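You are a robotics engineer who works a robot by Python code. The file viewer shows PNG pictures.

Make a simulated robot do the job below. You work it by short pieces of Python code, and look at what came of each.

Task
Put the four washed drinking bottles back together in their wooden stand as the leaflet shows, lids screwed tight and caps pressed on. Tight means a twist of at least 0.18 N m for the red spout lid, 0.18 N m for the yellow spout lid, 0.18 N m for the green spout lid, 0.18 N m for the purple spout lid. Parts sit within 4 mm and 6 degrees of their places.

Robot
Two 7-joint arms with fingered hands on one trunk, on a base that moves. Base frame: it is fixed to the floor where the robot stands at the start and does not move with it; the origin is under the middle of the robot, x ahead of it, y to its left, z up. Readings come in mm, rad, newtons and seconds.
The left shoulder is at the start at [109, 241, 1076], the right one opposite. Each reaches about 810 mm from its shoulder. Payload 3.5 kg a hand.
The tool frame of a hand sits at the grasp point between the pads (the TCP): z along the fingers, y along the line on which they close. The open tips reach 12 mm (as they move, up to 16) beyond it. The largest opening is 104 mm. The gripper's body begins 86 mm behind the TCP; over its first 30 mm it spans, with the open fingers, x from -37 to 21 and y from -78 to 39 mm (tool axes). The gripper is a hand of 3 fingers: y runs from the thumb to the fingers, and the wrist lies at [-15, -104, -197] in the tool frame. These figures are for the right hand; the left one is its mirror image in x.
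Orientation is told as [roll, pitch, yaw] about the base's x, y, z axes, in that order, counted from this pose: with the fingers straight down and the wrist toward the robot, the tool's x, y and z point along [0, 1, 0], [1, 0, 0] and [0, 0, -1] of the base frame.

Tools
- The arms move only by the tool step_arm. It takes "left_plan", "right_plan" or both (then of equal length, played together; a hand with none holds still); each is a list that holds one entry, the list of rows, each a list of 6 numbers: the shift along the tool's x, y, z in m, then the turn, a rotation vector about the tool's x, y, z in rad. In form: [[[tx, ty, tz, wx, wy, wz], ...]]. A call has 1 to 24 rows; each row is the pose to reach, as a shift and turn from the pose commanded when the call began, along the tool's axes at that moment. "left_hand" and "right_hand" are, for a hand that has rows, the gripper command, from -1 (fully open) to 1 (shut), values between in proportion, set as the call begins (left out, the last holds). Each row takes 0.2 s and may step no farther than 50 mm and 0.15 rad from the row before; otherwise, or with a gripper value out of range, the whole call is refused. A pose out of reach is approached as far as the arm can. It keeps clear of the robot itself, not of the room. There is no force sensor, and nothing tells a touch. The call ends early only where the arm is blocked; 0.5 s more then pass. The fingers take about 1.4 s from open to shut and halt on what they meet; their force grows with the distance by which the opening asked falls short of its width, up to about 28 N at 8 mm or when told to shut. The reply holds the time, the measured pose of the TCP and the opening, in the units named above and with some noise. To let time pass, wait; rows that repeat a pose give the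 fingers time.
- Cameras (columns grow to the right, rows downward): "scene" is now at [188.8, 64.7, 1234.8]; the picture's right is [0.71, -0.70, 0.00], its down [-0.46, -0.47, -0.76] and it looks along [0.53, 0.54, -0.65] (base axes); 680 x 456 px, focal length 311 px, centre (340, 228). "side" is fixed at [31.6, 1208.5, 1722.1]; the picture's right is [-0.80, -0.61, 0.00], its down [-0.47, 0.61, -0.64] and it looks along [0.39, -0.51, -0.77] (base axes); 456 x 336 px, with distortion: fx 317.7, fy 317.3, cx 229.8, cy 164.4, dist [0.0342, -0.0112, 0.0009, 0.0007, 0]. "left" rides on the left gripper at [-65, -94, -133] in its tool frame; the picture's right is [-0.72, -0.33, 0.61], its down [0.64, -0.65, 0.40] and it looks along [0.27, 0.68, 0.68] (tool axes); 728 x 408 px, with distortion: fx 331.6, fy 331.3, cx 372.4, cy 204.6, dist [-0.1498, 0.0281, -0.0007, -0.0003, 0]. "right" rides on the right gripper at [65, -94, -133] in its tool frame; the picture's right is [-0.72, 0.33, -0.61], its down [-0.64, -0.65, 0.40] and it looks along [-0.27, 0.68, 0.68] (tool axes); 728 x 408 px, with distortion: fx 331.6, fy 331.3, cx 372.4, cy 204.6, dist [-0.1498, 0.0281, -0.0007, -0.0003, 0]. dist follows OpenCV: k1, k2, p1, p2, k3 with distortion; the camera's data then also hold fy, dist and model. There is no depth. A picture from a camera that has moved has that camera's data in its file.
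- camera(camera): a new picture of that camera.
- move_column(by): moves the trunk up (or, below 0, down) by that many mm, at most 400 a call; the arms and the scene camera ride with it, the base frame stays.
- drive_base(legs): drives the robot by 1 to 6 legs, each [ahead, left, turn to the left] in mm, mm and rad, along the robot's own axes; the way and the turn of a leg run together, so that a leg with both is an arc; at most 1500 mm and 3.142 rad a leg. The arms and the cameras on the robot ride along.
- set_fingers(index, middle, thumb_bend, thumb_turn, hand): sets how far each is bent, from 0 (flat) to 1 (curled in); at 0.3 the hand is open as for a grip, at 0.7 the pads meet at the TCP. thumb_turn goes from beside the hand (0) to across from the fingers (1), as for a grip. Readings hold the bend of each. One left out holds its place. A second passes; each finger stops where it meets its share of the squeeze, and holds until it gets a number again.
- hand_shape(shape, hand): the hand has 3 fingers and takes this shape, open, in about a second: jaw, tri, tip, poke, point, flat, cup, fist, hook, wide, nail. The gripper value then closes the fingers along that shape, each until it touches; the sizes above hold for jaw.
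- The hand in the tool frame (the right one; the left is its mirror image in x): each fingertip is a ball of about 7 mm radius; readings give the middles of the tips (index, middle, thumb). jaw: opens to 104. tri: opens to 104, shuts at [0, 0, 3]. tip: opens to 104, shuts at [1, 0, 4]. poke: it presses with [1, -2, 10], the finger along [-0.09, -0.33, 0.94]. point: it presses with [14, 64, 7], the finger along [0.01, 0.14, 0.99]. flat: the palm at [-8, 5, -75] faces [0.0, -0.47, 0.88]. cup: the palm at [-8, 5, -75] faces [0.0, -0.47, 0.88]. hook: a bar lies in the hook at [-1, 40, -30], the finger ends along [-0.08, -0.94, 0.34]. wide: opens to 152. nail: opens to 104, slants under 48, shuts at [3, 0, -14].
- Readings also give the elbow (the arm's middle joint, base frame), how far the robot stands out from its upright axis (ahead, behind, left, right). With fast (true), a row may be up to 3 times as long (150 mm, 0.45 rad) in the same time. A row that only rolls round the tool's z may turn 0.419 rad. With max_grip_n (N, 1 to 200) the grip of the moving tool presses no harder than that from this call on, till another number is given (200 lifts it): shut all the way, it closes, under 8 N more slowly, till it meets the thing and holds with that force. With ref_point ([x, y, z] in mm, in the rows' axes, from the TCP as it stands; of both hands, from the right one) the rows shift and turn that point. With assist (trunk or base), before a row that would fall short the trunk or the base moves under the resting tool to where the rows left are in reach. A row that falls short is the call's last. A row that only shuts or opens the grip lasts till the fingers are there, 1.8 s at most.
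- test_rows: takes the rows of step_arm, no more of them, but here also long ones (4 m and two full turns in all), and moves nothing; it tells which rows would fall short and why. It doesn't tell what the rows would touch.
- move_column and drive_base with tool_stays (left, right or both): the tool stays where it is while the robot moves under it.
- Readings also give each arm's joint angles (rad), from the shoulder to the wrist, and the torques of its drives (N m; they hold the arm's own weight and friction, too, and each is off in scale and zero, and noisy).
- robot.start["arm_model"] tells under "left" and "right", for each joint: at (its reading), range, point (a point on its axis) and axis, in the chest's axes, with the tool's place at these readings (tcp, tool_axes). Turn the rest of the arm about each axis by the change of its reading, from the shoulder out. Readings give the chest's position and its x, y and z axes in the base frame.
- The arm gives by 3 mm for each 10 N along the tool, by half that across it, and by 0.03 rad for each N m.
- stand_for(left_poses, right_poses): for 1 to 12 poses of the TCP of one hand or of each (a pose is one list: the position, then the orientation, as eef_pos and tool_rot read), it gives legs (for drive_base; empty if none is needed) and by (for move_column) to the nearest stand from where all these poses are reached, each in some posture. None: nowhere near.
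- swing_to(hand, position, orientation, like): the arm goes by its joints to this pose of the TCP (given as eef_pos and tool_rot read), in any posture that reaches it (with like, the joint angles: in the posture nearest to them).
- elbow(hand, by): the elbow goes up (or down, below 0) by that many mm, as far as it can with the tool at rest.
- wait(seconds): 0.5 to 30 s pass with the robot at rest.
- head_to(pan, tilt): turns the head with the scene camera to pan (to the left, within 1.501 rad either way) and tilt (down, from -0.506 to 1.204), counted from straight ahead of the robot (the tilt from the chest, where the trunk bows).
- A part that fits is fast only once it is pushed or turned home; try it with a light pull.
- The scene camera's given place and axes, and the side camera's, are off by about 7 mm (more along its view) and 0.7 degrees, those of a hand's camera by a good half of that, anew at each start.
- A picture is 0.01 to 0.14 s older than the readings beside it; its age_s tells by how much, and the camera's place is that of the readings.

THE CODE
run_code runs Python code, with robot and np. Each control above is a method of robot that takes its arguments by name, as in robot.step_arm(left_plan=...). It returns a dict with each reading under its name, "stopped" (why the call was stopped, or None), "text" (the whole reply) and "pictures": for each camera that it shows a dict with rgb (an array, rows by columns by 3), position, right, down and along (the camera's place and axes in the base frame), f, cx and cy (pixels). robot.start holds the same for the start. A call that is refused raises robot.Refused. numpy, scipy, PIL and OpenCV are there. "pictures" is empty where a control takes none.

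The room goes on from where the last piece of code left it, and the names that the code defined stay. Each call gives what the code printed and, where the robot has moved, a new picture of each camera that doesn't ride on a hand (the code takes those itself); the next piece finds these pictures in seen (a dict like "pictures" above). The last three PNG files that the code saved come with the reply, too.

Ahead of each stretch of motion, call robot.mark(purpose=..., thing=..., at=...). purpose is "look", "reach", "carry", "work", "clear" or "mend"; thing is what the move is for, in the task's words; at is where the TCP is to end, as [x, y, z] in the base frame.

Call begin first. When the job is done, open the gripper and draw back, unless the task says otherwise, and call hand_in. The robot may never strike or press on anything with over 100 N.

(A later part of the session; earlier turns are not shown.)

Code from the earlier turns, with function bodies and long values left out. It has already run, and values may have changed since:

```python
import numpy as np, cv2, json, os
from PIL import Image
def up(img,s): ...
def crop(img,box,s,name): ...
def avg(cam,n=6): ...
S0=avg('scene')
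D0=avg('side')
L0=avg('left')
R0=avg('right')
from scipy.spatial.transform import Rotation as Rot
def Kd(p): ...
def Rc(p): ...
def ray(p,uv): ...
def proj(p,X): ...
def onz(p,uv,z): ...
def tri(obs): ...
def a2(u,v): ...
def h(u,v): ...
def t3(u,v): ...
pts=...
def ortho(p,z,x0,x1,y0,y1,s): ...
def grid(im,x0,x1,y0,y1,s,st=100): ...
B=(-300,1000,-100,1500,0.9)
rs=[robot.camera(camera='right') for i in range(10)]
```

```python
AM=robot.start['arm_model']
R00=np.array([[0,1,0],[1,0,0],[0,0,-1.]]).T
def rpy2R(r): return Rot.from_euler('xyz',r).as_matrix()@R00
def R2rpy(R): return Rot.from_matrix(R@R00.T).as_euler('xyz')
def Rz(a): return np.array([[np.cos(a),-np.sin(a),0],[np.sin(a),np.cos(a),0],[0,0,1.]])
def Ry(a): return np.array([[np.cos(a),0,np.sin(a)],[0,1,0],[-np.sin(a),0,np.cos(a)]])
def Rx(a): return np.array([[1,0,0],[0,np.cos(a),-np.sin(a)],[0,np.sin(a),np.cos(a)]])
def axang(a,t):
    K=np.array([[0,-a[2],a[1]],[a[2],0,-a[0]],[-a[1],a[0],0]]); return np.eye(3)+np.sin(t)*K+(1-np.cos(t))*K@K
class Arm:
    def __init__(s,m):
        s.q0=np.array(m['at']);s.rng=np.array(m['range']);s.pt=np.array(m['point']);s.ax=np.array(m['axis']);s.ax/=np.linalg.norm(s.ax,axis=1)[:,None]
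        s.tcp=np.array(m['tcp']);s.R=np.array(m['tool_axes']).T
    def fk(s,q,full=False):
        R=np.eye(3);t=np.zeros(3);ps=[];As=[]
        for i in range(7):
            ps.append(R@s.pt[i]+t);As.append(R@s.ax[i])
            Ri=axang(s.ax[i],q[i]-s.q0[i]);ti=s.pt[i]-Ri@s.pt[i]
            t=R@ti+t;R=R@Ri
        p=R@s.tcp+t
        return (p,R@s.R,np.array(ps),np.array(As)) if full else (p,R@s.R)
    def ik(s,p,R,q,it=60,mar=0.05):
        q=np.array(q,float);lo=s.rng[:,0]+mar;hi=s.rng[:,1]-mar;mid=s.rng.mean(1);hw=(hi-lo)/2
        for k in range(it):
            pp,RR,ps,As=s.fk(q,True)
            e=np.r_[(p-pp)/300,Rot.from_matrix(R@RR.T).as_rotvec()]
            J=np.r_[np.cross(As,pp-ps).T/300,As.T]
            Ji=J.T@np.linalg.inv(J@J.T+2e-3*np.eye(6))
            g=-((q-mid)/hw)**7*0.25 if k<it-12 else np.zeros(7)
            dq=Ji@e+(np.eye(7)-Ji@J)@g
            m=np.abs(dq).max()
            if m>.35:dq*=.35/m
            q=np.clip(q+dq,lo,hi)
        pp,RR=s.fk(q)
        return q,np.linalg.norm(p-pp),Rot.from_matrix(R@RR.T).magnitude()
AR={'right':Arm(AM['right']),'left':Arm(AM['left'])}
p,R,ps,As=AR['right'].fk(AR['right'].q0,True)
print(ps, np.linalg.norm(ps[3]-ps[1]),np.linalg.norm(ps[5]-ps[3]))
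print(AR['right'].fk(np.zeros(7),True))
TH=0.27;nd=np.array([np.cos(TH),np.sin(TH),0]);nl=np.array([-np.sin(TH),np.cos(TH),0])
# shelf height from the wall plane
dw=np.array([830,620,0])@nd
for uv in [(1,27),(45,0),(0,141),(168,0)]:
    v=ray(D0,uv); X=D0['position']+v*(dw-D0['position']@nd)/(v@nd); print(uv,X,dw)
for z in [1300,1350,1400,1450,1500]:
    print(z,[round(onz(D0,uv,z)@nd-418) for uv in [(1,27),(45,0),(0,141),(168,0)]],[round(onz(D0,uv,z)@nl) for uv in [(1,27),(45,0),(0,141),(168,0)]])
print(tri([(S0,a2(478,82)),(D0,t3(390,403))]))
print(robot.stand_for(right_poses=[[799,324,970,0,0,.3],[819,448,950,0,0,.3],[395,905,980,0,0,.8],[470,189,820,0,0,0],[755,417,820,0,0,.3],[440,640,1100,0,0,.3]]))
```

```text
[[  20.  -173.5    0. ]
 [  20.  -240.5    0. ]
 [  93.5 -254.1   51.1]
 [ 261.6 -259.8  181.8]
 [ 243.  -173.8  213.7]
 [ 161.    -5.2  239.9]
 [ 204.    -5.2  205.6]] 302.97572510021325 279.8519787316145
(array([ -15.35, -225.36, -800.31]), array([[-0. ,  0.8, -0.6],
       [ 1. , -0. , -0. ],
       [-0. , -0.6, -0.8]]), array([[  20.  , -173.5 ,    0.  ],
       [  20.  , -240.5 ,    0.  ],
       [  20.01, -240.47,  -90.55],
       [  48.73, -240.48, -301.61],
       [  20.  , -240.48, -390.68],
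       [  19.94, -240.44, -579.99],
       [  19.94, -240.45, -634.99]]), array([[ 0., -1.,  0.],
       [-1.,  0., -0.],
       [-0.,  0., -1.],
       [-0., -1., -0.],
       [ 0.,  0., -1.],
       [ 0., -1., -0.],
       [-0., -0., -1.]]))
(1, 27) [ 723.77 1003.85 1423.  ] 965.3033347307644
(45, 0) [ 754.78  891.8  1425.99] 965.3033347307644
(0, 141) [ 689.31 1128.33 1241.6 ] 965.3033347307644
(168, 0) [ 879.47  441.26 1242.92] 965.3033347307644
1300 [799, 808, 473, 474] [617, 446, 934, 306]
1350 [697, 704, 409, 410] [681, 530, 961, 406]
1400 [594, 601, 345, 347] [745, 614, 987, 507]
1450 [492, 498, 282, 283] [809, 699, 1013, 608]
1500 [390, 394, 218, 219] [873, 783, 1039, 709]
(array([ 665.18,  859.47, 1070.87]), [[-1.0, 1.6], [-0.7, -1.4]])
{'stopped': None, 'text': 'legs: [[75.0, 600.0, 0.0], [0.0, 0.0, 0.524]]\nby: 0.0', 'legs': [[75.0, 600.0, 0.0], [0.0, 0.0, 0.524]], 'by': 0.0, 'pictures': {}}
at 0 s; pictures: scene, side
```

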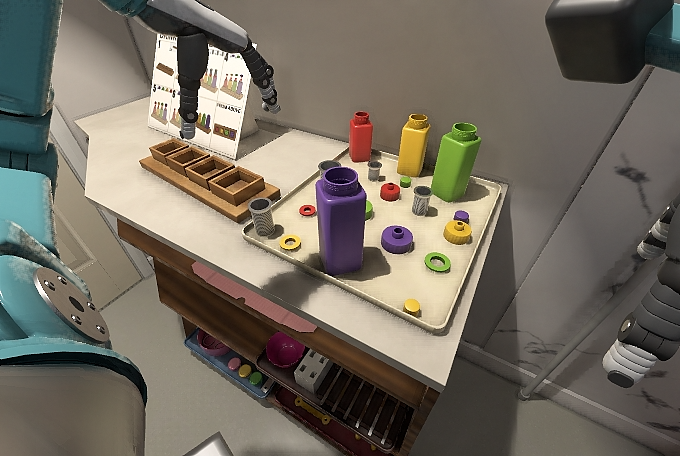

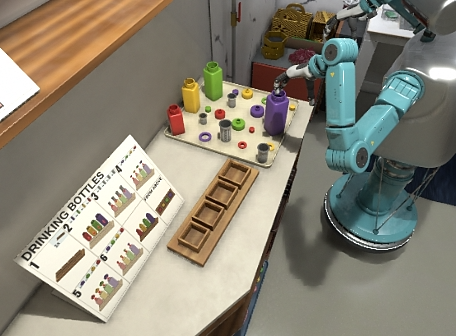

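```python
def dl(d,l,z=0): return nd*(d+418)+nl*l+np.array([0,0,z])
def stance(d,l,phi,z,bow=0,cx=0):
    b=dl(d,l); Rb=Rz(TH+phi); return b+Rb@np.array([cx,0,z]),Rb@Ry(bow)
def Rt(yaw): return Rz(yaw)@R00
qn=np.array([0.6,0.6,-0.5,1.6,0.5,-1.0,0.5])
def feas(C,p,yaws,q=qn):
    out=[]
    for y in yaws:
        best=None
        for qq in [q,qn,AR['right'].q0]:
            q1,e,a=AR['right'].ik(C[1].T@(p-C[0]),C[1].T@Rt(y),qq,it=40)
            if e<1.5 and a<.01: best=q1;break
        if best is not None:
            q=best; ps=AR['right'].fk(q,True)[2]; el=C[0]+C[1]@ps[3]
            out.append((int(np.degrees(y)),int(el[2])))
    return out
C=stance(-280,510,np.radians(40),1260)
print(C[0], C[0]+C[1]@np.array([20,-240,0]))
ys=np.radians(np.arange(-90,240,20))
for nm,p in dict(pp=[440,640,1015],gp=[425,730,995],rp=[395,905,960],gcap=[755,417,820],pcap=[726,249,820],ycap=[470,189,820],ybot=[819,448,920],rbot=[776,590,900],gbot=[799,324,935],pbot=[460,342,960],sA=[412,511,875]).items():
    print(nm,feas(C,np.array(p,float),ys))
```

```text
[  -3.03  528.33 1260.  ] [ 206.02  408.77 1260.  ]
pp [(-29, 1313), (-10, 1294), (70, 1253), (90, 1254), (110, 1251), (130, 1242), (150, 1228), (170, 1219), (190, 1230), (210, 1254), (230, 1273)]
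gp [(-29, 1308), (-10, 1292), (10, 1271), (29, 1244), (50, 1228), (70, 1224), (90, 1223), (110, 1220), (130, 1207), (150, 1193), (170, 1195), (190, 1216), (210, 1238), (230, 1256)]
rp [(-29, 1232), (-10, 1239), (10, 1233), (29, 1217), (50, 1200), (70, 1189), (90, 1185), (110, 1179), (130, 1168), (150, 1171), (170, 1206)]
gcap [(-70, 1074), (-50, 1047), (-29, 1043), (-10, 1052), (10, 1071), (29, 1093), (50, 1097)]
pcap [(-90, 1079), (-70, 1059), (-50, 1055), (-29, 1054), (-10, 1055), (10, 1062), (29, 1075), (50, 1115)]
ycap [(-90, 997), (-70, 993), (-50, 1005), (-29, 1011), (-10, 1009), (10, 1003), (29, 1005), (50, 1020), (70, 1041), (90, 1065), (110, 1087), (130, 1106), (150, 1121), (170, 1134), (190, 1146)]
ybot [(-50, 1129), (-29, 1113), (-10, 1117), (10, 1129), (29, 1138), (50, 1159)]
rbot [(-50, 1133), (-29, 1088), (-10, 1074), (10, 1076), (29, 1089), (50, 1107), (70, 1144)]
gbot [(-70, 1136), (-50, 1136), (-29, 1149), (-10, 1142), (10, 1135), (29, 1142), (50, 1172)]
pbot [(-90, 1021), (50, 1031), (70, 1049), (90, 1070), (110, 1094), (130, 1118), (150, 1141), (170, 1160), (190, 1184), (210, 1295), (230, 1310)]
sA [(-50, 969), (-29, 970), (70, 1036), (90, 1025), (110, 1044), (130, 1078), (150, 1123), (170, 1162), (190, 1163), (210, 1169), (230, 1183)]
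at 0 s; pictures: none, as the robot has not moved
```

```python
import warnings; warnings.filterwarnings('ignore')
RT0=AR['right'].fk(np.zeros(7))[1]; WR=np.array([-15.1,-104.3,-197.0])
p0,R0_,ps0,_=AR['right'].fk(np.zeros(7),True); WR=R0_.T@(ps0[5]-p0); print(WR)
SH=np.array([20,-240.5,0]);EO=np.array([28.7,0,-301.6]);FO=np.array([-28.7,0,-278.4])
RNG=AR['right'].rng
q4s=np.linspace(0.2,2.5133,300); d4=np.array([np.linalg.norm(EO+Ry(-q)@FO) for q in q4s])
PSI=np.linspace(-np.pi,np.pi,72,endpoint=False)
def wrap(a): return (a+np.pi)%(2*np.pi)-np.pi
def sols(C,p,R):
    p=C[1].T@(np.array(p,float)-C[0]);R=C[1].T@R
    w=p+R@WR-SH;D=np.linalg.norm(w)
    if D>d4.max() or D<d4.min(): return np.zeros((0,7)),np.zeros((0,3)),np.zeros(0)
    q4=np.interp(-D,-d4,q4s);wl=EO+Ry(-q4)@FO;u=w/D
    ax=np.cross(wl/D,u);Rr=Rot.from_rotvec(ax/np.linalg.norm(ax)*np.arctan2(np.linalg.norm(ax),wl@u/D))
    Rs=Rot.from_rotvec(PSI[:,None]*u)*Rr
    e=-Rs.as_euler('YXZ')
    Rw=(Rs*Rot.from_matrix(Ry(-q4))).inv()*Rot.from_matrix(R@RT0.T)
    f=-Rw.as_euler('ZYZ')
    el=(Rs.apply(EO)+SH)@C[1].T+C[0]
    Q=[];E=[]
    for a in [e,wrap(np.c_[e[:,0]+np.pi,np.pi-e[:,1],e[:,2]+np.pi])]:
        for b in [f]:
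            Q.append(np.c_[a,np.full(len(a),q4),b]);E.append(el)
    Q=np.vstack(Q);E=np.vstack(E)
    m=np.minimum(Q-RNG[:,0],RNG[:,1]-Q).min(1)
    k=m>0
    return Q[k],E[k],m[k]
def marg(C,p,R):
    Q,E,m=sols(C,p,R); return m.max() if len(m) else -1
def yr(C,p,th=0.12):
    ys=np.arange(-120,260,10); ok=np.array([marg(C,p,Rt(np.radians(y)))>th for y in ys])
    out=[];s=None
    for y,o in zip(list(ys)+[999],list(ok)+[False]):
        if o and s is None:s=y
        if not o and s is not None: out.append((int(s),int(last)));s=None
        last=y
    return out
T=dict(pp=[440,640,1015],ppH=[440,640,1120],gp=[425,730,995],rp=[395,905,960],gcap=[755,417,820],pcap=[726,249,820],ybot=[819,448,920],rbot=[776,590,900],gbot=[799,324,935],pbot=[460,342,960],sA=[412,511,875],yring=[419,438,820])
for d,l,ph,z,bow,cx in [(-280,510,40,1260,0,0),(-280,510,35,1310,0,0),(-280,470,35,1260,0,0),(-280,470,40,1300,0,0),(-280,500,25,1230,0,0),(-280,510,15,1081,.25,89),(-280,510,15,1200,.25,89),(-280,510,20,1280,.25,89)]:
    C=stance(d,l,np.radians(ph),z,bow,cx); print((d,l,ph,z,bow))
    print('   ',{k:yr(C,v) for k,v in T.items()})
```

```text
[ -15.09 -104.42 -197.2 ]
(-280, 510, 40, 1260, 0)
    {'pp': [(-120, -80), (-30, -10), (80, 250)], 'ppH': [(-120, -90), (-40, -10), (80, 250)], 'gp': [(-120, -90), (-30, 250)], 'rp': [(-40, 160)], 'gcap': [(-80, 60)], 'pcap': [(-100, 50)], 'ybot': [(-60, 50)], 'rbot': [(-50, 70)], 'gbot': [(-80, 50)], 'pbot': [(-120, -100), (50, 250)], 'sA': [(-120, -60), (-40, -40), (80, 250)], 'yring': [(-120, -10), (10, 250)]}
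(-280, 510, 35, 1310, 0)
    {'pp': [(-120, -90), (-30, 20), (60, 250)], 'ppH': [(-120, -100), (-40, 0), (70, 250)], 'gp': [(-120, -100), (-40, 250)], 'rp': [(-20, 150)], 'gcap': [(-50, 40)], 'pcap': [(-80, 30)], 'ybot': [(-40, 30)], 'rbot': [(-30, 50)], 'gbot': [(-70, 40)], 'pbot': [(-120, -70), (40, 250)], 'sA': [(-120, 250)], 'yring': [(-120, 250)]}
(-280, 470, 35, 1260, 0)
    {'pp': [(-120, -90), (-30, 250)], 'ppH': [(-120, -100), (-50, 250)], 'gp': [(-120, -110), (-50, 250)], 'rp': [(-10, 140)], 'gcap': [(-70, 70)], 'pcap': [(-100, 60)], 'ybot': [(-50, 50)], 'rbot': [(-30, 60)], 'gbot': [(-80, 60)], 'pbot': [(-120, -90), (70, 250)], 'sA': [(-120, -60), (-30, -10), (70, 250)], 'yring': [(-120, 250)]}
(-280, 470, 40, 1300, 0)
    {'pp': [(-120, -80), (-30, 20), (60, 250)], 'ppH': [(-120, -90), (-40, 10), (80, 250)], 'gp': [(-120, -100), (-40, 250)], 'rp': [(-20, 140)], 'gcap': [(-70, 60)], 'pcap': [(-90, 50)], 'ybot': [(-50, 50)], 'rbot': [(-40, 60)], 'gbot': [(-80, 50)], 'pbot': [(-120, -90), (60, 250)], 'sA': [(-120, 10), (40, 250)], 'yring': [(-120, 250)]}
(-280, 500, 25, 1230, 0)
    {'pp': [(-120, -110), (-60, 250)], 'ppH': [(-120, -120), (-70, 240)], 'gp': [(-120, -120), (-70, 240)], 'rp': [(0, 130)], 'gcap': [(-60, 50)], 'pcap': [(-90, 50)], 'ybot': [(-30, 30)], 'rbot': [(-20, 40)], 'gbot': [(-60, 40)], 'pbot': [(-120, -120), (60, 240)], 'sA': [(-120, -80), (-30, -20), (70, 250)], 'yring': [(-120, -80), (-60, 0), (30, 250)]}
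(-280, 510, 15, 1081, 0.25)
    {'pp': [(-120, -120), (-80, 240)], 'ppH': [(-10, 170)], 'gp': [(-80, 210)], 'rp': [(10, 150)], 'gcap': [(-100, 100)], 'pcap': [(-120, 90), (230, 250)], 'ybot': [(-70, 60)], 'rbot': [(-60, 80)], 'gbot': [(-90, 60)], 'pbot': [(70, 230)], 'sA': [(-120, -70), (120, 250)], 'yring': [(-120, -100), (120, 250)]}
(-280, 510, 15, 1200, 0.25)
    {'pp': [(-120, -90), (-60, 0), (80, 250)], 'ppH': [(-120, -110), (-80, 250)], 'gp': [(-120, -100), (-60, 250)], 'rp': [(10, 150)], 'gcap': [(-90, 80)], 'pcap': [(-120, 70), (240, 250)], 'ybot': [(-60, 60)], 'rbot': [(-50, 80)], 'gbot': [(-90, 60)], 'pbot': [(-120, -110), (70, 250)], 'sA': [(-120, -50), (110, 250)], 'yring': [(-120, -60), (80, 250)]}
(-280, 510, 20, 1280, 0.25)
    {'pp': [(-120, -80), (-20, -10), (90, 250)], 'ppH': [(-120, -90), (-50, -10), (90, 250)], 'gp': [(-120, -90), (-40, 250)], 'rp': [(0, 160)], 'gcap': [(-80, 70)], 'pcap': [(-100, 60)], 'ybot': [(-60, 60)], 'rbot': [(-50, 70)], 'gbot': [(-90, 60)], 'pbot': [(-120, -100), (60, 250)], 'sA': [(-120, -30), (80, 250)], 'yring': [(-120, 250)]}
at 0 s; pictures: none, as the robot has not moved
```

```python
VIEWS={'S0':S0,'D0':D0,'L0':L0,'R0':R0}
ST=robot.start; LOG=[]
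def keep(r):
    global ST
    ST=r; LOG.append({k:v for k,v in r.items() if k not in('pictures','text')})
    if r.get('stopped'): print('STOPPED',r['stopped'])
    return r
for k,v in VIEWS.items(): v['cam']={'S':'scene','D':'side','L':'left','R':'right'}[k[0]]; v['st']={a:b for a,b in ST.items() if a not in('pictures','text','arm_model')}
def snap(cam,name,n=6):
    p=avg(cam,n); p['cam']=cam; p['st']={a:b for a,b in ST.items() if a not in('pictures','text','arm_model')}; VIEWS[name]=p; return p
robot.mark(purpose='reach',thing='red bottle',at=[776,590,1000])
r=keep(robot.move_column(by=175)); print(r['text'])
S1=snap('scene','S1');L1=snap('left','L1');R1=snap('right','R1')
up(L1['rgb'],2).save('a.png');up(R1['rgb'],2).save('b.png')
```

```text
t: 2.7
left_eef_pos: [368.5, 431.7, 1255.6]
left_tool_rot: [0.002, -0.002, -0.001]
left_grip_width: 103.6
left_shape: jaw
left_bend: [0.3, 0.3, 0.3, 0.97]
left_fingertips: [[-6.1, 58.4, 3.2], [10.2, 58.6, 3.6], [-0.2, -59.0, 1.7]]
left_joint angles: [0.532, 1.553, 0.333, 2.028, 1.609, -1.691, 0.454]
left_joint torques: [5.43, 10.08, 5.39, -0.84, -0.19, 0.65, 0.03]
left_elbow: [76.3, 540.2, 1267.4]
right_eef_pos: [410.6, 10.6, 1248.5]
right_tool_rot: [0.003, -0.006, -0.001]
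right_grip_width: 103.8
right_shape: jaw
right_bend: [0.3, 0.3, 0.3, 0.97]
right_fingertips: [[5.6, 57.7, 3.1], [-10.5, 59.7, 4.3], [0.0, -58.8, 1.2]]
right_joint angles: [1.909, 0.15, -1.141, 1.85, 1.253, -2.009, 1.541]
right_joint torques: [11.6, 0.74, 4.71, -1.29, -0.51, -0.04, 0.17]
right_elbow: [343.2, -262.0, 1336.9]
trunk travel left (down, up): [-350.0, 404.0]
robot x, y, heading: [-0.1, -2.2, 0.001]
stands out: [486.0, 240.0, 604.0, 324.0]
chest position: [34.1, -0.3, 1254.1]
chest axes: [[0.9958, 0.0, -0.0921], [0.0, 1.0, 0.0], [0.0921, 0.0, 0.9958]]
head pan, tilt: [0.796, 0.714]
at 3 s; pictures: scene, side, a.png, b.png
```

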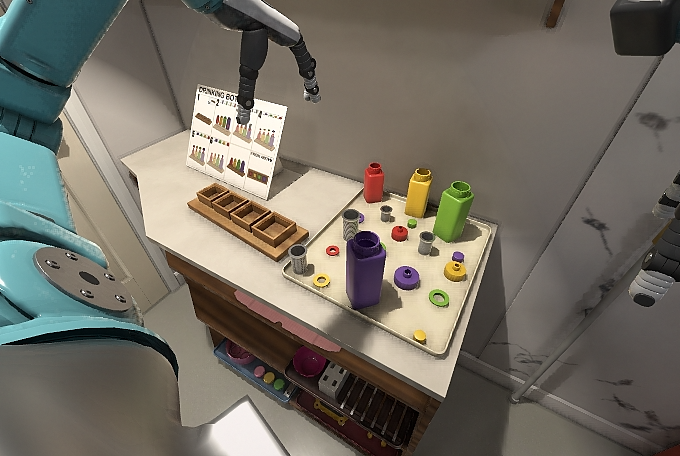

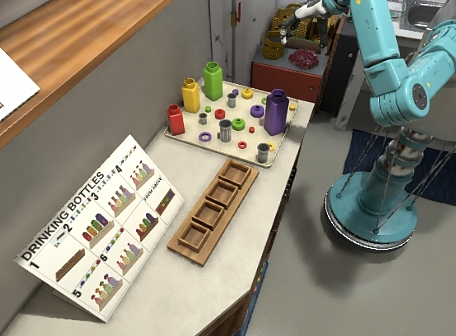

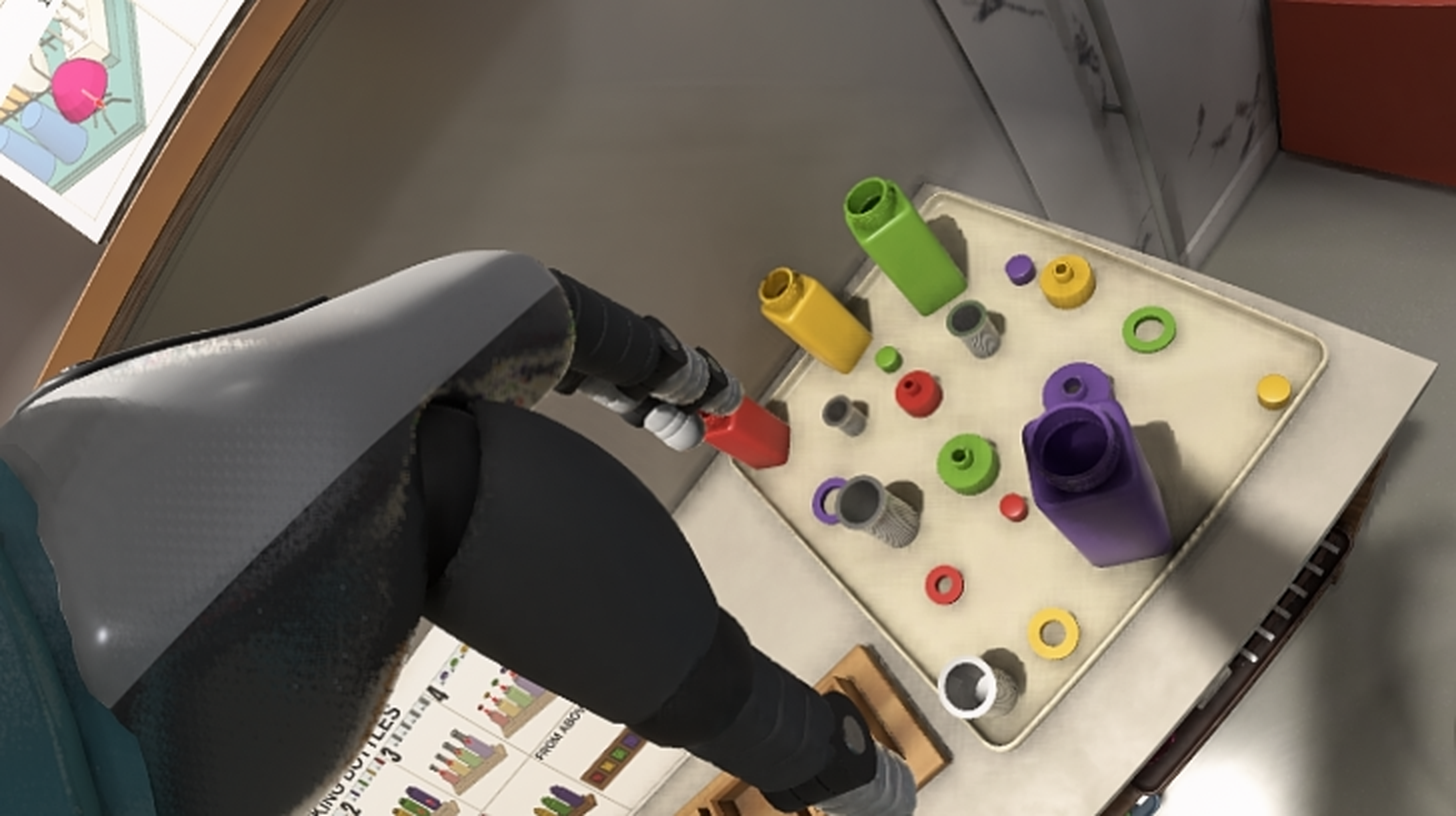

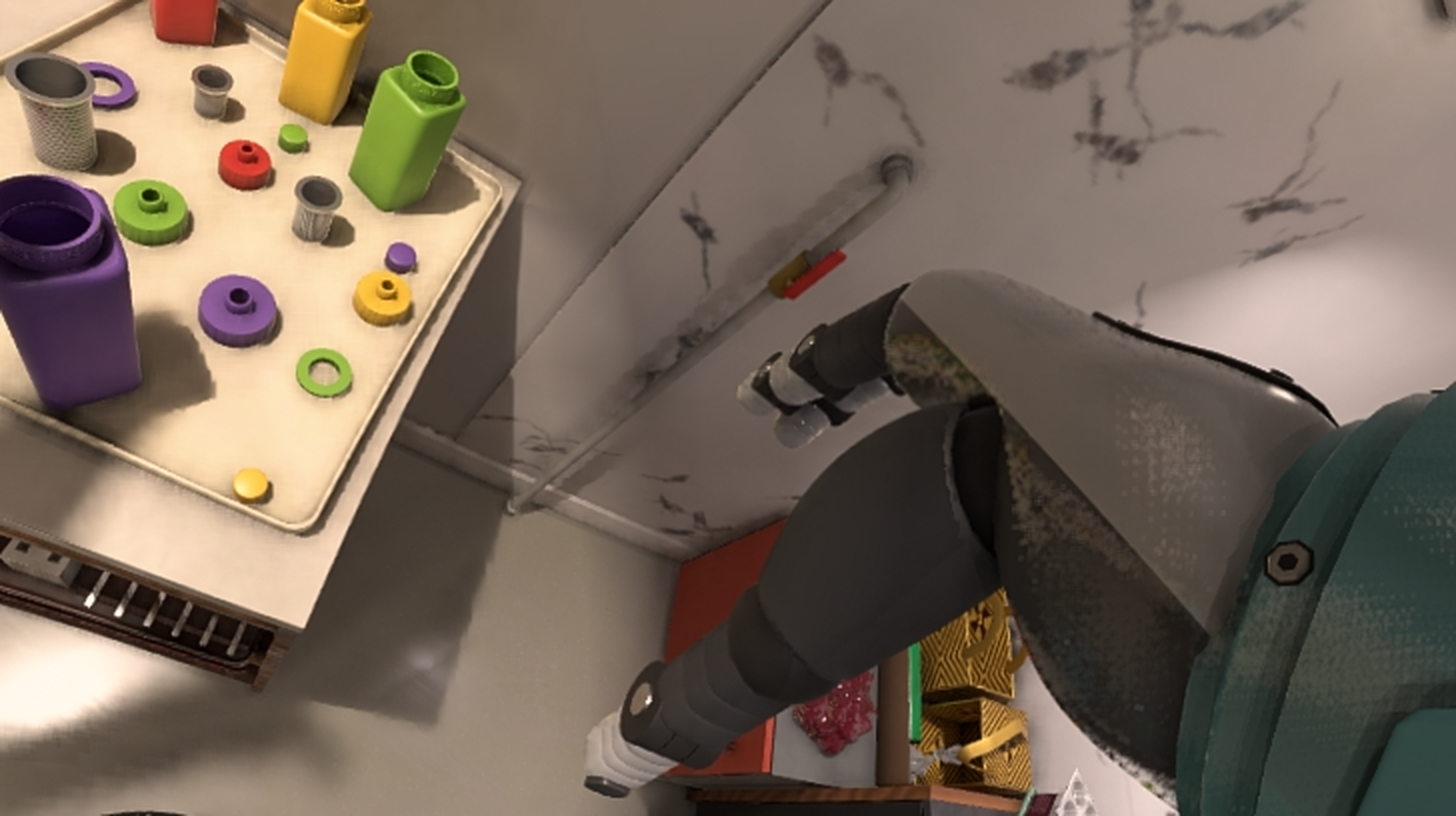

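```python
for d,l,ph in [(-285,490,28),(-285,490,22),(-285,470,28),(-300,490,28),(-300,480,32),(-285,510,22),(-285,520,30)]:
    C=stance(d,l,np.radians(ph),1254,.092,34); print((d,l,ph),dl(d,l))
    print('   ',{k:yr(C,v) for k,v in T.items()})
```

```text
(-285, 490, 28) [ -2.52 507.72   0.  ]
    {'pp': [(-120, -90), (-30, 20), (70, 250)], 'ppH': [(-120, -100), (-60, 20), (60, 250)], 'gp': [(-120, -100), (-50, 250)], 'rp': [(-10, 150)], 'gcap': [(-70, 60)], 'pcap': [(-100, 60)], 'ybot': [(-50, 50)], 'rbot': [(-40, 60)], 'gbot': [(-80, 50)], 'pbot': [(-120, -110), (60, 250)], 'sA': [(-120, -60), (-40, -30), (80, 250)], 'yring': [(-120, -10), (30, 250)]}
(-285, 490, 22) [ -2.52 507.72   0.  ]
    {'pp': [(-120, -100), (-50, 250)], 'ppH': [(-120, -110), (-70, 250)], 'gp': [(-120, -120), (-60, 240)], 'rp': [(10, 130)], 'gcap': [(-60, 60)], 'pcap': [(-90, 50)], 'ybot': [(-40, 40)], 'rbot': [(-20, 50)], 'gbot': [(-70, 50)], 'pbot': [(-120, -110), (60, 250)], 'sA': [(-120, -70), (-40, -10), (60, 250)], 'yring': [(-120, 250)]}
(-285, 470, 28) [  2.82 488.45   0.  ]
    {'pp': [(-120, -90), (-40, 250)], 'ppH': [(-120, -100), (-60, 250)], 'gp': [(-120, -110), (-60, 250)], 'rp': [(0, 140)], 'gcap': [(-70, 70)], 'pcap': [(-100, 60)], 'ybot': [(-50, 50)], 'rbot': [(-30, 60)], 'gbot': [(-80, 60)], 'pbot': [(-120, -100), (70, 250)], 'sA': [(-120, -60), (-40, -20), (80, 250)], 'yring': [(-120, 0), (30, 250)]}
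(-300, 490, 28) [-16.97 503.72   0.  ]
    {'pp': [(-120, -100), (-40, 250)], 'ppH': [(-120, -110), (-60, 250)], 'gp': [(-120, -110), (-60, 250)], 'rp': [(-10, 140)], 'gcap': [(-60, 60)], 'pcap': [(-90, 50)], 'ybot': [(-40, 40)], 'rbot': [(-30, 50)], 'gbot': [(-70, 40)], 'pbot': [(-120, -100), (60, 250)], 'sA': [(-120, -70), (-40, -20), (70, 250)], 'yring': [(-120, 250)]}
(-300, 480, 32) [-14.31 494.08   0.  ]
    {'pp': [(-120, -90), (-30, 20), (60, 250)], 'ppH': [(-120, -100), (-60, 20), (60, 250)], 'gp': [(-120, -100), (-50, 250)], 'rp': [(-20, 140)], 'gcap': [(-70, 60)], 'pcap': [(-100, 50)], 'ybot': [(-50, 50)], 'rbot': [(-40, 60)], 'gbot': [(-80, 50)], 'pbot': [(-120, -90), (60, 250)], 'sA': [(-120, -60), (-40, -30), (80, 250)], 'yring': [(-120, 0), (20, 250)]}
(-285, 510, 22) [ -7.85 527.     0.  ]
    {'pp': [(-120, -100), (-50, 250)], 'ppH': [(-120, -110), (-70, 250)], 'gp': [(-120, -110), (-60, 250)], 'rp': [(0, 140)], 'gcap': [(-60, 50)], 'pcap': [(-90, 50)], 'ybot': [(-40, 30)], 'rbot': [(-30, 50)], 'gbot': [(-70, 40)], 'pbot': [(-120, -120), (50, 240)], 'sA': [(-120, -70), (-40, -20), (60, 250)], 'yring': [(-120, 250)]}
(-285, 520, 30) [-10.52 536.64   0.  ]
    {'pp': [(-120, -90), (-30, -10), (80, 250)], 'ppH': [(-120, -100), (-50, -10), (80, 250)], 'gp': [(-120, -90), (-40, 250)], 'rp': [(-30, 160)], 'gcap': [(-70, 60)], 'pcap': [(-100, 50)], 'ybot': [(-50, 50)], 'rbot': [(-50, 70)], 'gbot': [(-80, 40)], 'pbot': [(-120, -90), (50, 250)], 'sA': [(-120, -40), (80, 250)], 'yring': [(-120, -20), (20, 250)]}
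at 3 s; pictures: none, as the robot has not moved
```

```python
robot.mark(purpose='reach',thing='red bottle',at=[290,785,1250])
r=keep(robot.drive_base(legs=[[-6,503,0]])); print(r['robot x, y, heading'])
S2=snap('scene','S2');L2=snap('left','L2');R2=snap('right','R2')
r=keep(robot.drive_base(legs=[[0,0,0.74-r['robot x, y, heading'][2]]]))
S3a=snap('scene','S3a')
r=keep(robot.head_to(pan=-0.45,tilt=0.72)); print(r['text'])
S3=snap('scene','S3');L3=snap('left','L3');R3=snap('right','R3');D3=snap('side','D3')
up(R2['rgb'],2).save('a.png');up(R3['rgb'],2).save('b.png');up(L2['rgb'],2).save('c.png')
```

```text
[-4.0, 501.7, -0.005]
t: 10.0
left_eef_pos: [-23.3, 1068.0, 1255.4]
left_tool_rot: [0.001, -0.003, 0.735]
left_grip_width: 103.6
left_shape: jaw
left_bend: [0.3, 0.3, 0.3, 0.97]
left_fingertips: [[-6.1, 58.4, 3.2], [10.2, 58.6, 3.6], [-0.2, -59.0, 1.7]]
left_joint angles: [0.532, 1.552, 0.335, 2.026, 1.607, -1.693, 0.452]
left_joint torques: [4.64, 10.17, 5.76, -0.62, -0.28, 0.62, 0.11]
left_elbow: [-311.8, 956.4, 1269.3]
right_eef_pos: [293.4, 782.5, 1250.6]
right_tool_rot: [-0.002, -0.002, 0.736]
right_grip_width: 103.8
right_shape: jaw
right_bend: [0.3, 0.3, 0.3, 0.97]
right_fingertips: [[5.6, 57.7, 3.1], [-10.5, 59.7, 4.3], [0.0, -58.8, 1.2]]
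right_joint angles: [1.913, 0.148, -1.14, 1.843, 1.258, -2.012, 1.536]
right_joint torques: [11.07, 0.84, 4.73, -1.06, -0.48, 0.07, 0.07]
right_elbow: [423.8, 539.1, 1340.2]
trunk travel left (down, up): [-349.0, 406.0]
robot x, y, heading: [-5.9, 500.2, 0.736]
stands out: [486.0, 240.0, 604.0, 323.0]
chest position: [20.8, 523.0, 1253.9]
chest axes: [[0.7372, 0.6694, -0.0918], [-0.6722, 0.7404, 0.0], [0.068, 0.0617, 0.9958]]
head pan, tilt: [-0.449, 0.721]
at 10 s; pictures: scene, side, a.png, b.png, c.png
```

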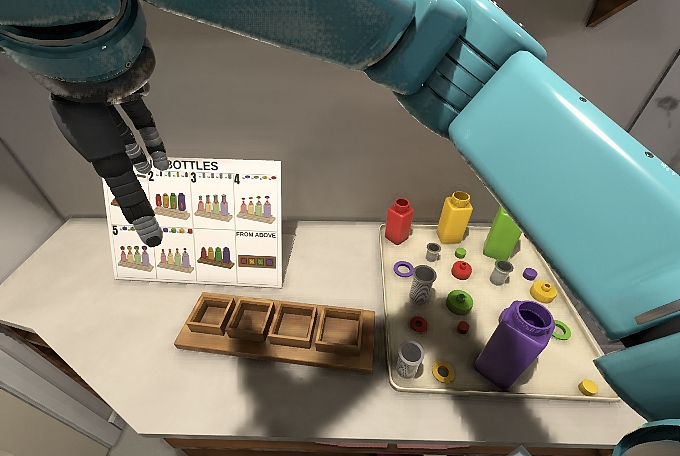

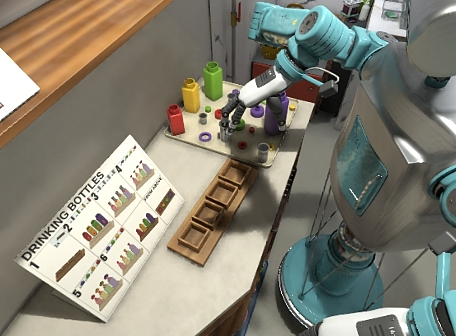

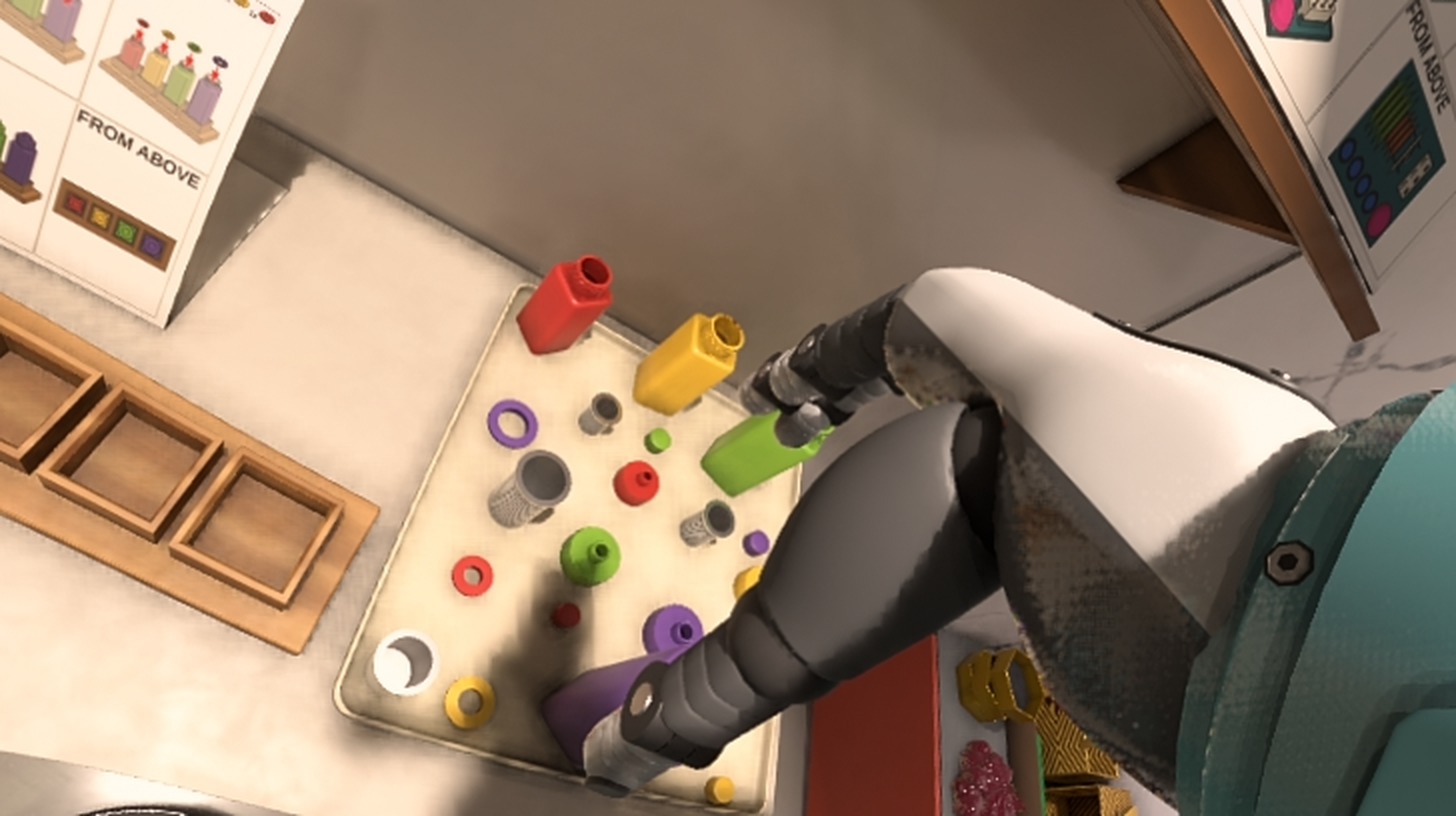

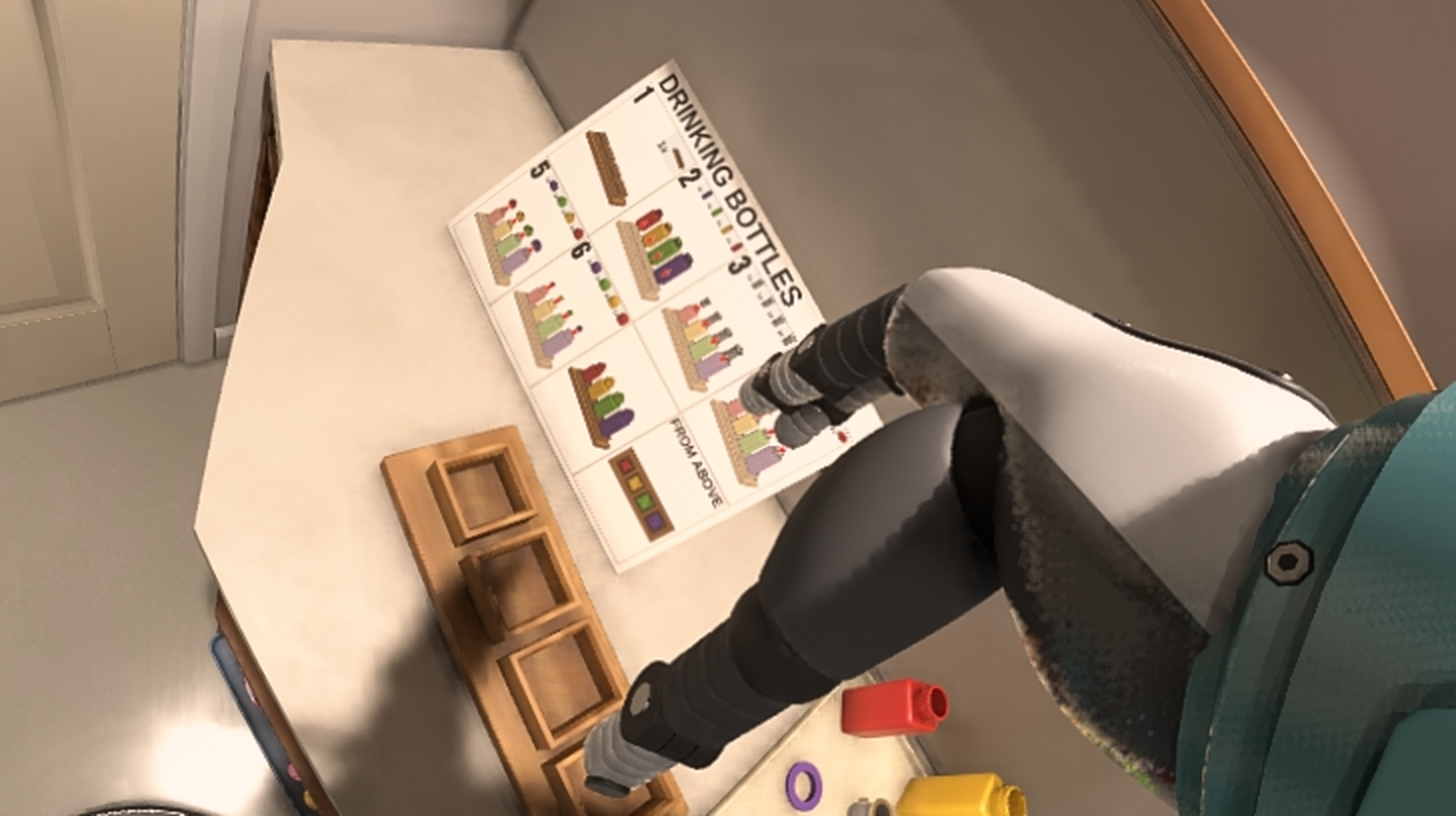

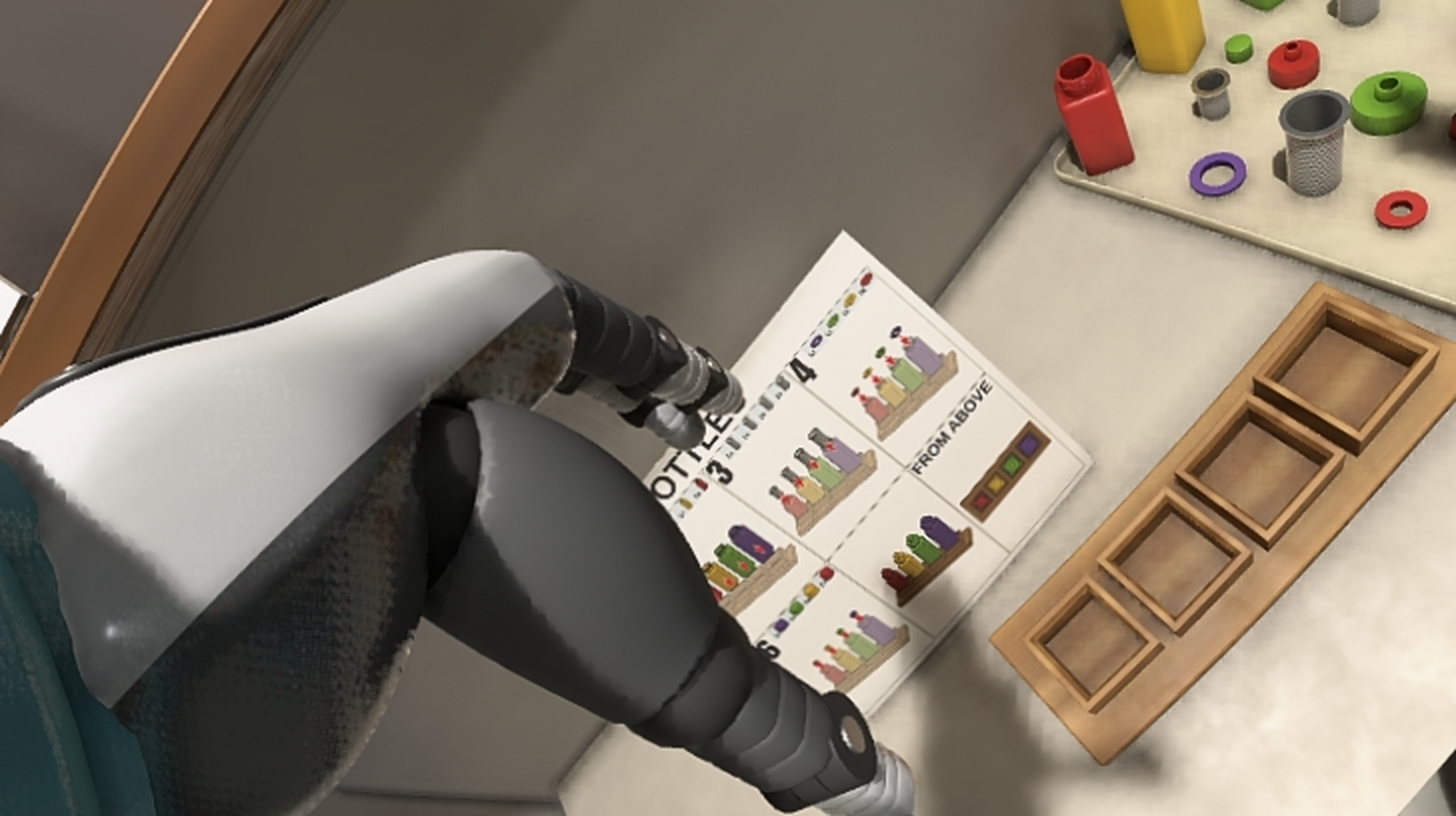

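```python
for n in ['R0','R1','R2','R3','L0','L1','L2','L3']:
    v=VIEWS[n];s=v['st'];hd=v['cam']
    R=rpy2R(s[hd+'_tool_rot']);p=np.array(s[hd+'_eef_pos'])
    print(n,R.T@(v['position']-p),Rot.from_matrix(R.T@Rc(v)).as_rotvec()*1000, s['robot x, y, heading'])
    Cc=np.array(s['chest position']);Ca=np.array(s['chest axes']).T
    pp,RR=AR[hd].fk(np.array(s[hd+'_joint angles']))
    print('      fk',Cc+Ca@pp-p,Rot.from_matrix(Ca@RR@R.T).as_rotvec()*1000)
up(S2['rgb'],2).save('a.png');up(S3a['rgb'],2).save('b.png');up(S3['rgb'],2).save('c.png')
```

```text
R0 [  65.54  -94.36 -132.94] [-679.54  836.38 2343.07] [-0.2, -2.2, 0.001]
      fk [0.11 0.18 0.92] [-0.91 -1.07 -0.18]
R1 [  65.11  -95.56 -134.58] [-682.75  833.8  2345.18] [-0.1, -2.2, 0.001]
      fk [ 0.11 -0.57  0.84] [-3.22  1.42  0.79]
R2 [  64.31  -95.56 -130.66] [-679.05  838.53 2344.36] [-4.0, 501.7, -0.005]
      fk [ 0.11 -0.14  0.71] [ 1.1  -0.69  0.45]
R3 [  67.65  -93.78 -133.92] [-679.34  835.97 2344.79] [-5.9, 500.2, 0.736]
      fk [-0.61  0.97  0.  ] [-2.06 -1.2   1.07]
L0 [ -65.89  -94.8  -132.49] [ -678.72  -836.43 -2346.87] [-0.2, -2.2, 0.001]
      fk [-0.87 -1.53  0.94] [-0.23 -0.82  0.06]
L1 [ -64.53  -95.27 -130.72] [ -677.17  -836.43 -2345.85] [-0.1, -2.2, 0.001]
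      fk [ 0.53 -0.1  -0.44] [-0.45 -0.33  1.39]
L2 [ -63.45  -93.75 -132.13] [ -677.95  -834.29 -2342.52] [-4.0, 501.7, -0.005]
      fk [0.16 1.19 0.26] [ 0.49  1.34 -0.91]
L3 [ -64.83  -92.97 -133.44] [ -678.08  -835.98 -2346.45] [-5.9, 500.2, 0.736]
      fk [1.13 0.64 0.12] [1.49 0.47 3.83]
at 10 s; pictures: a.png, b.png, c.png
```

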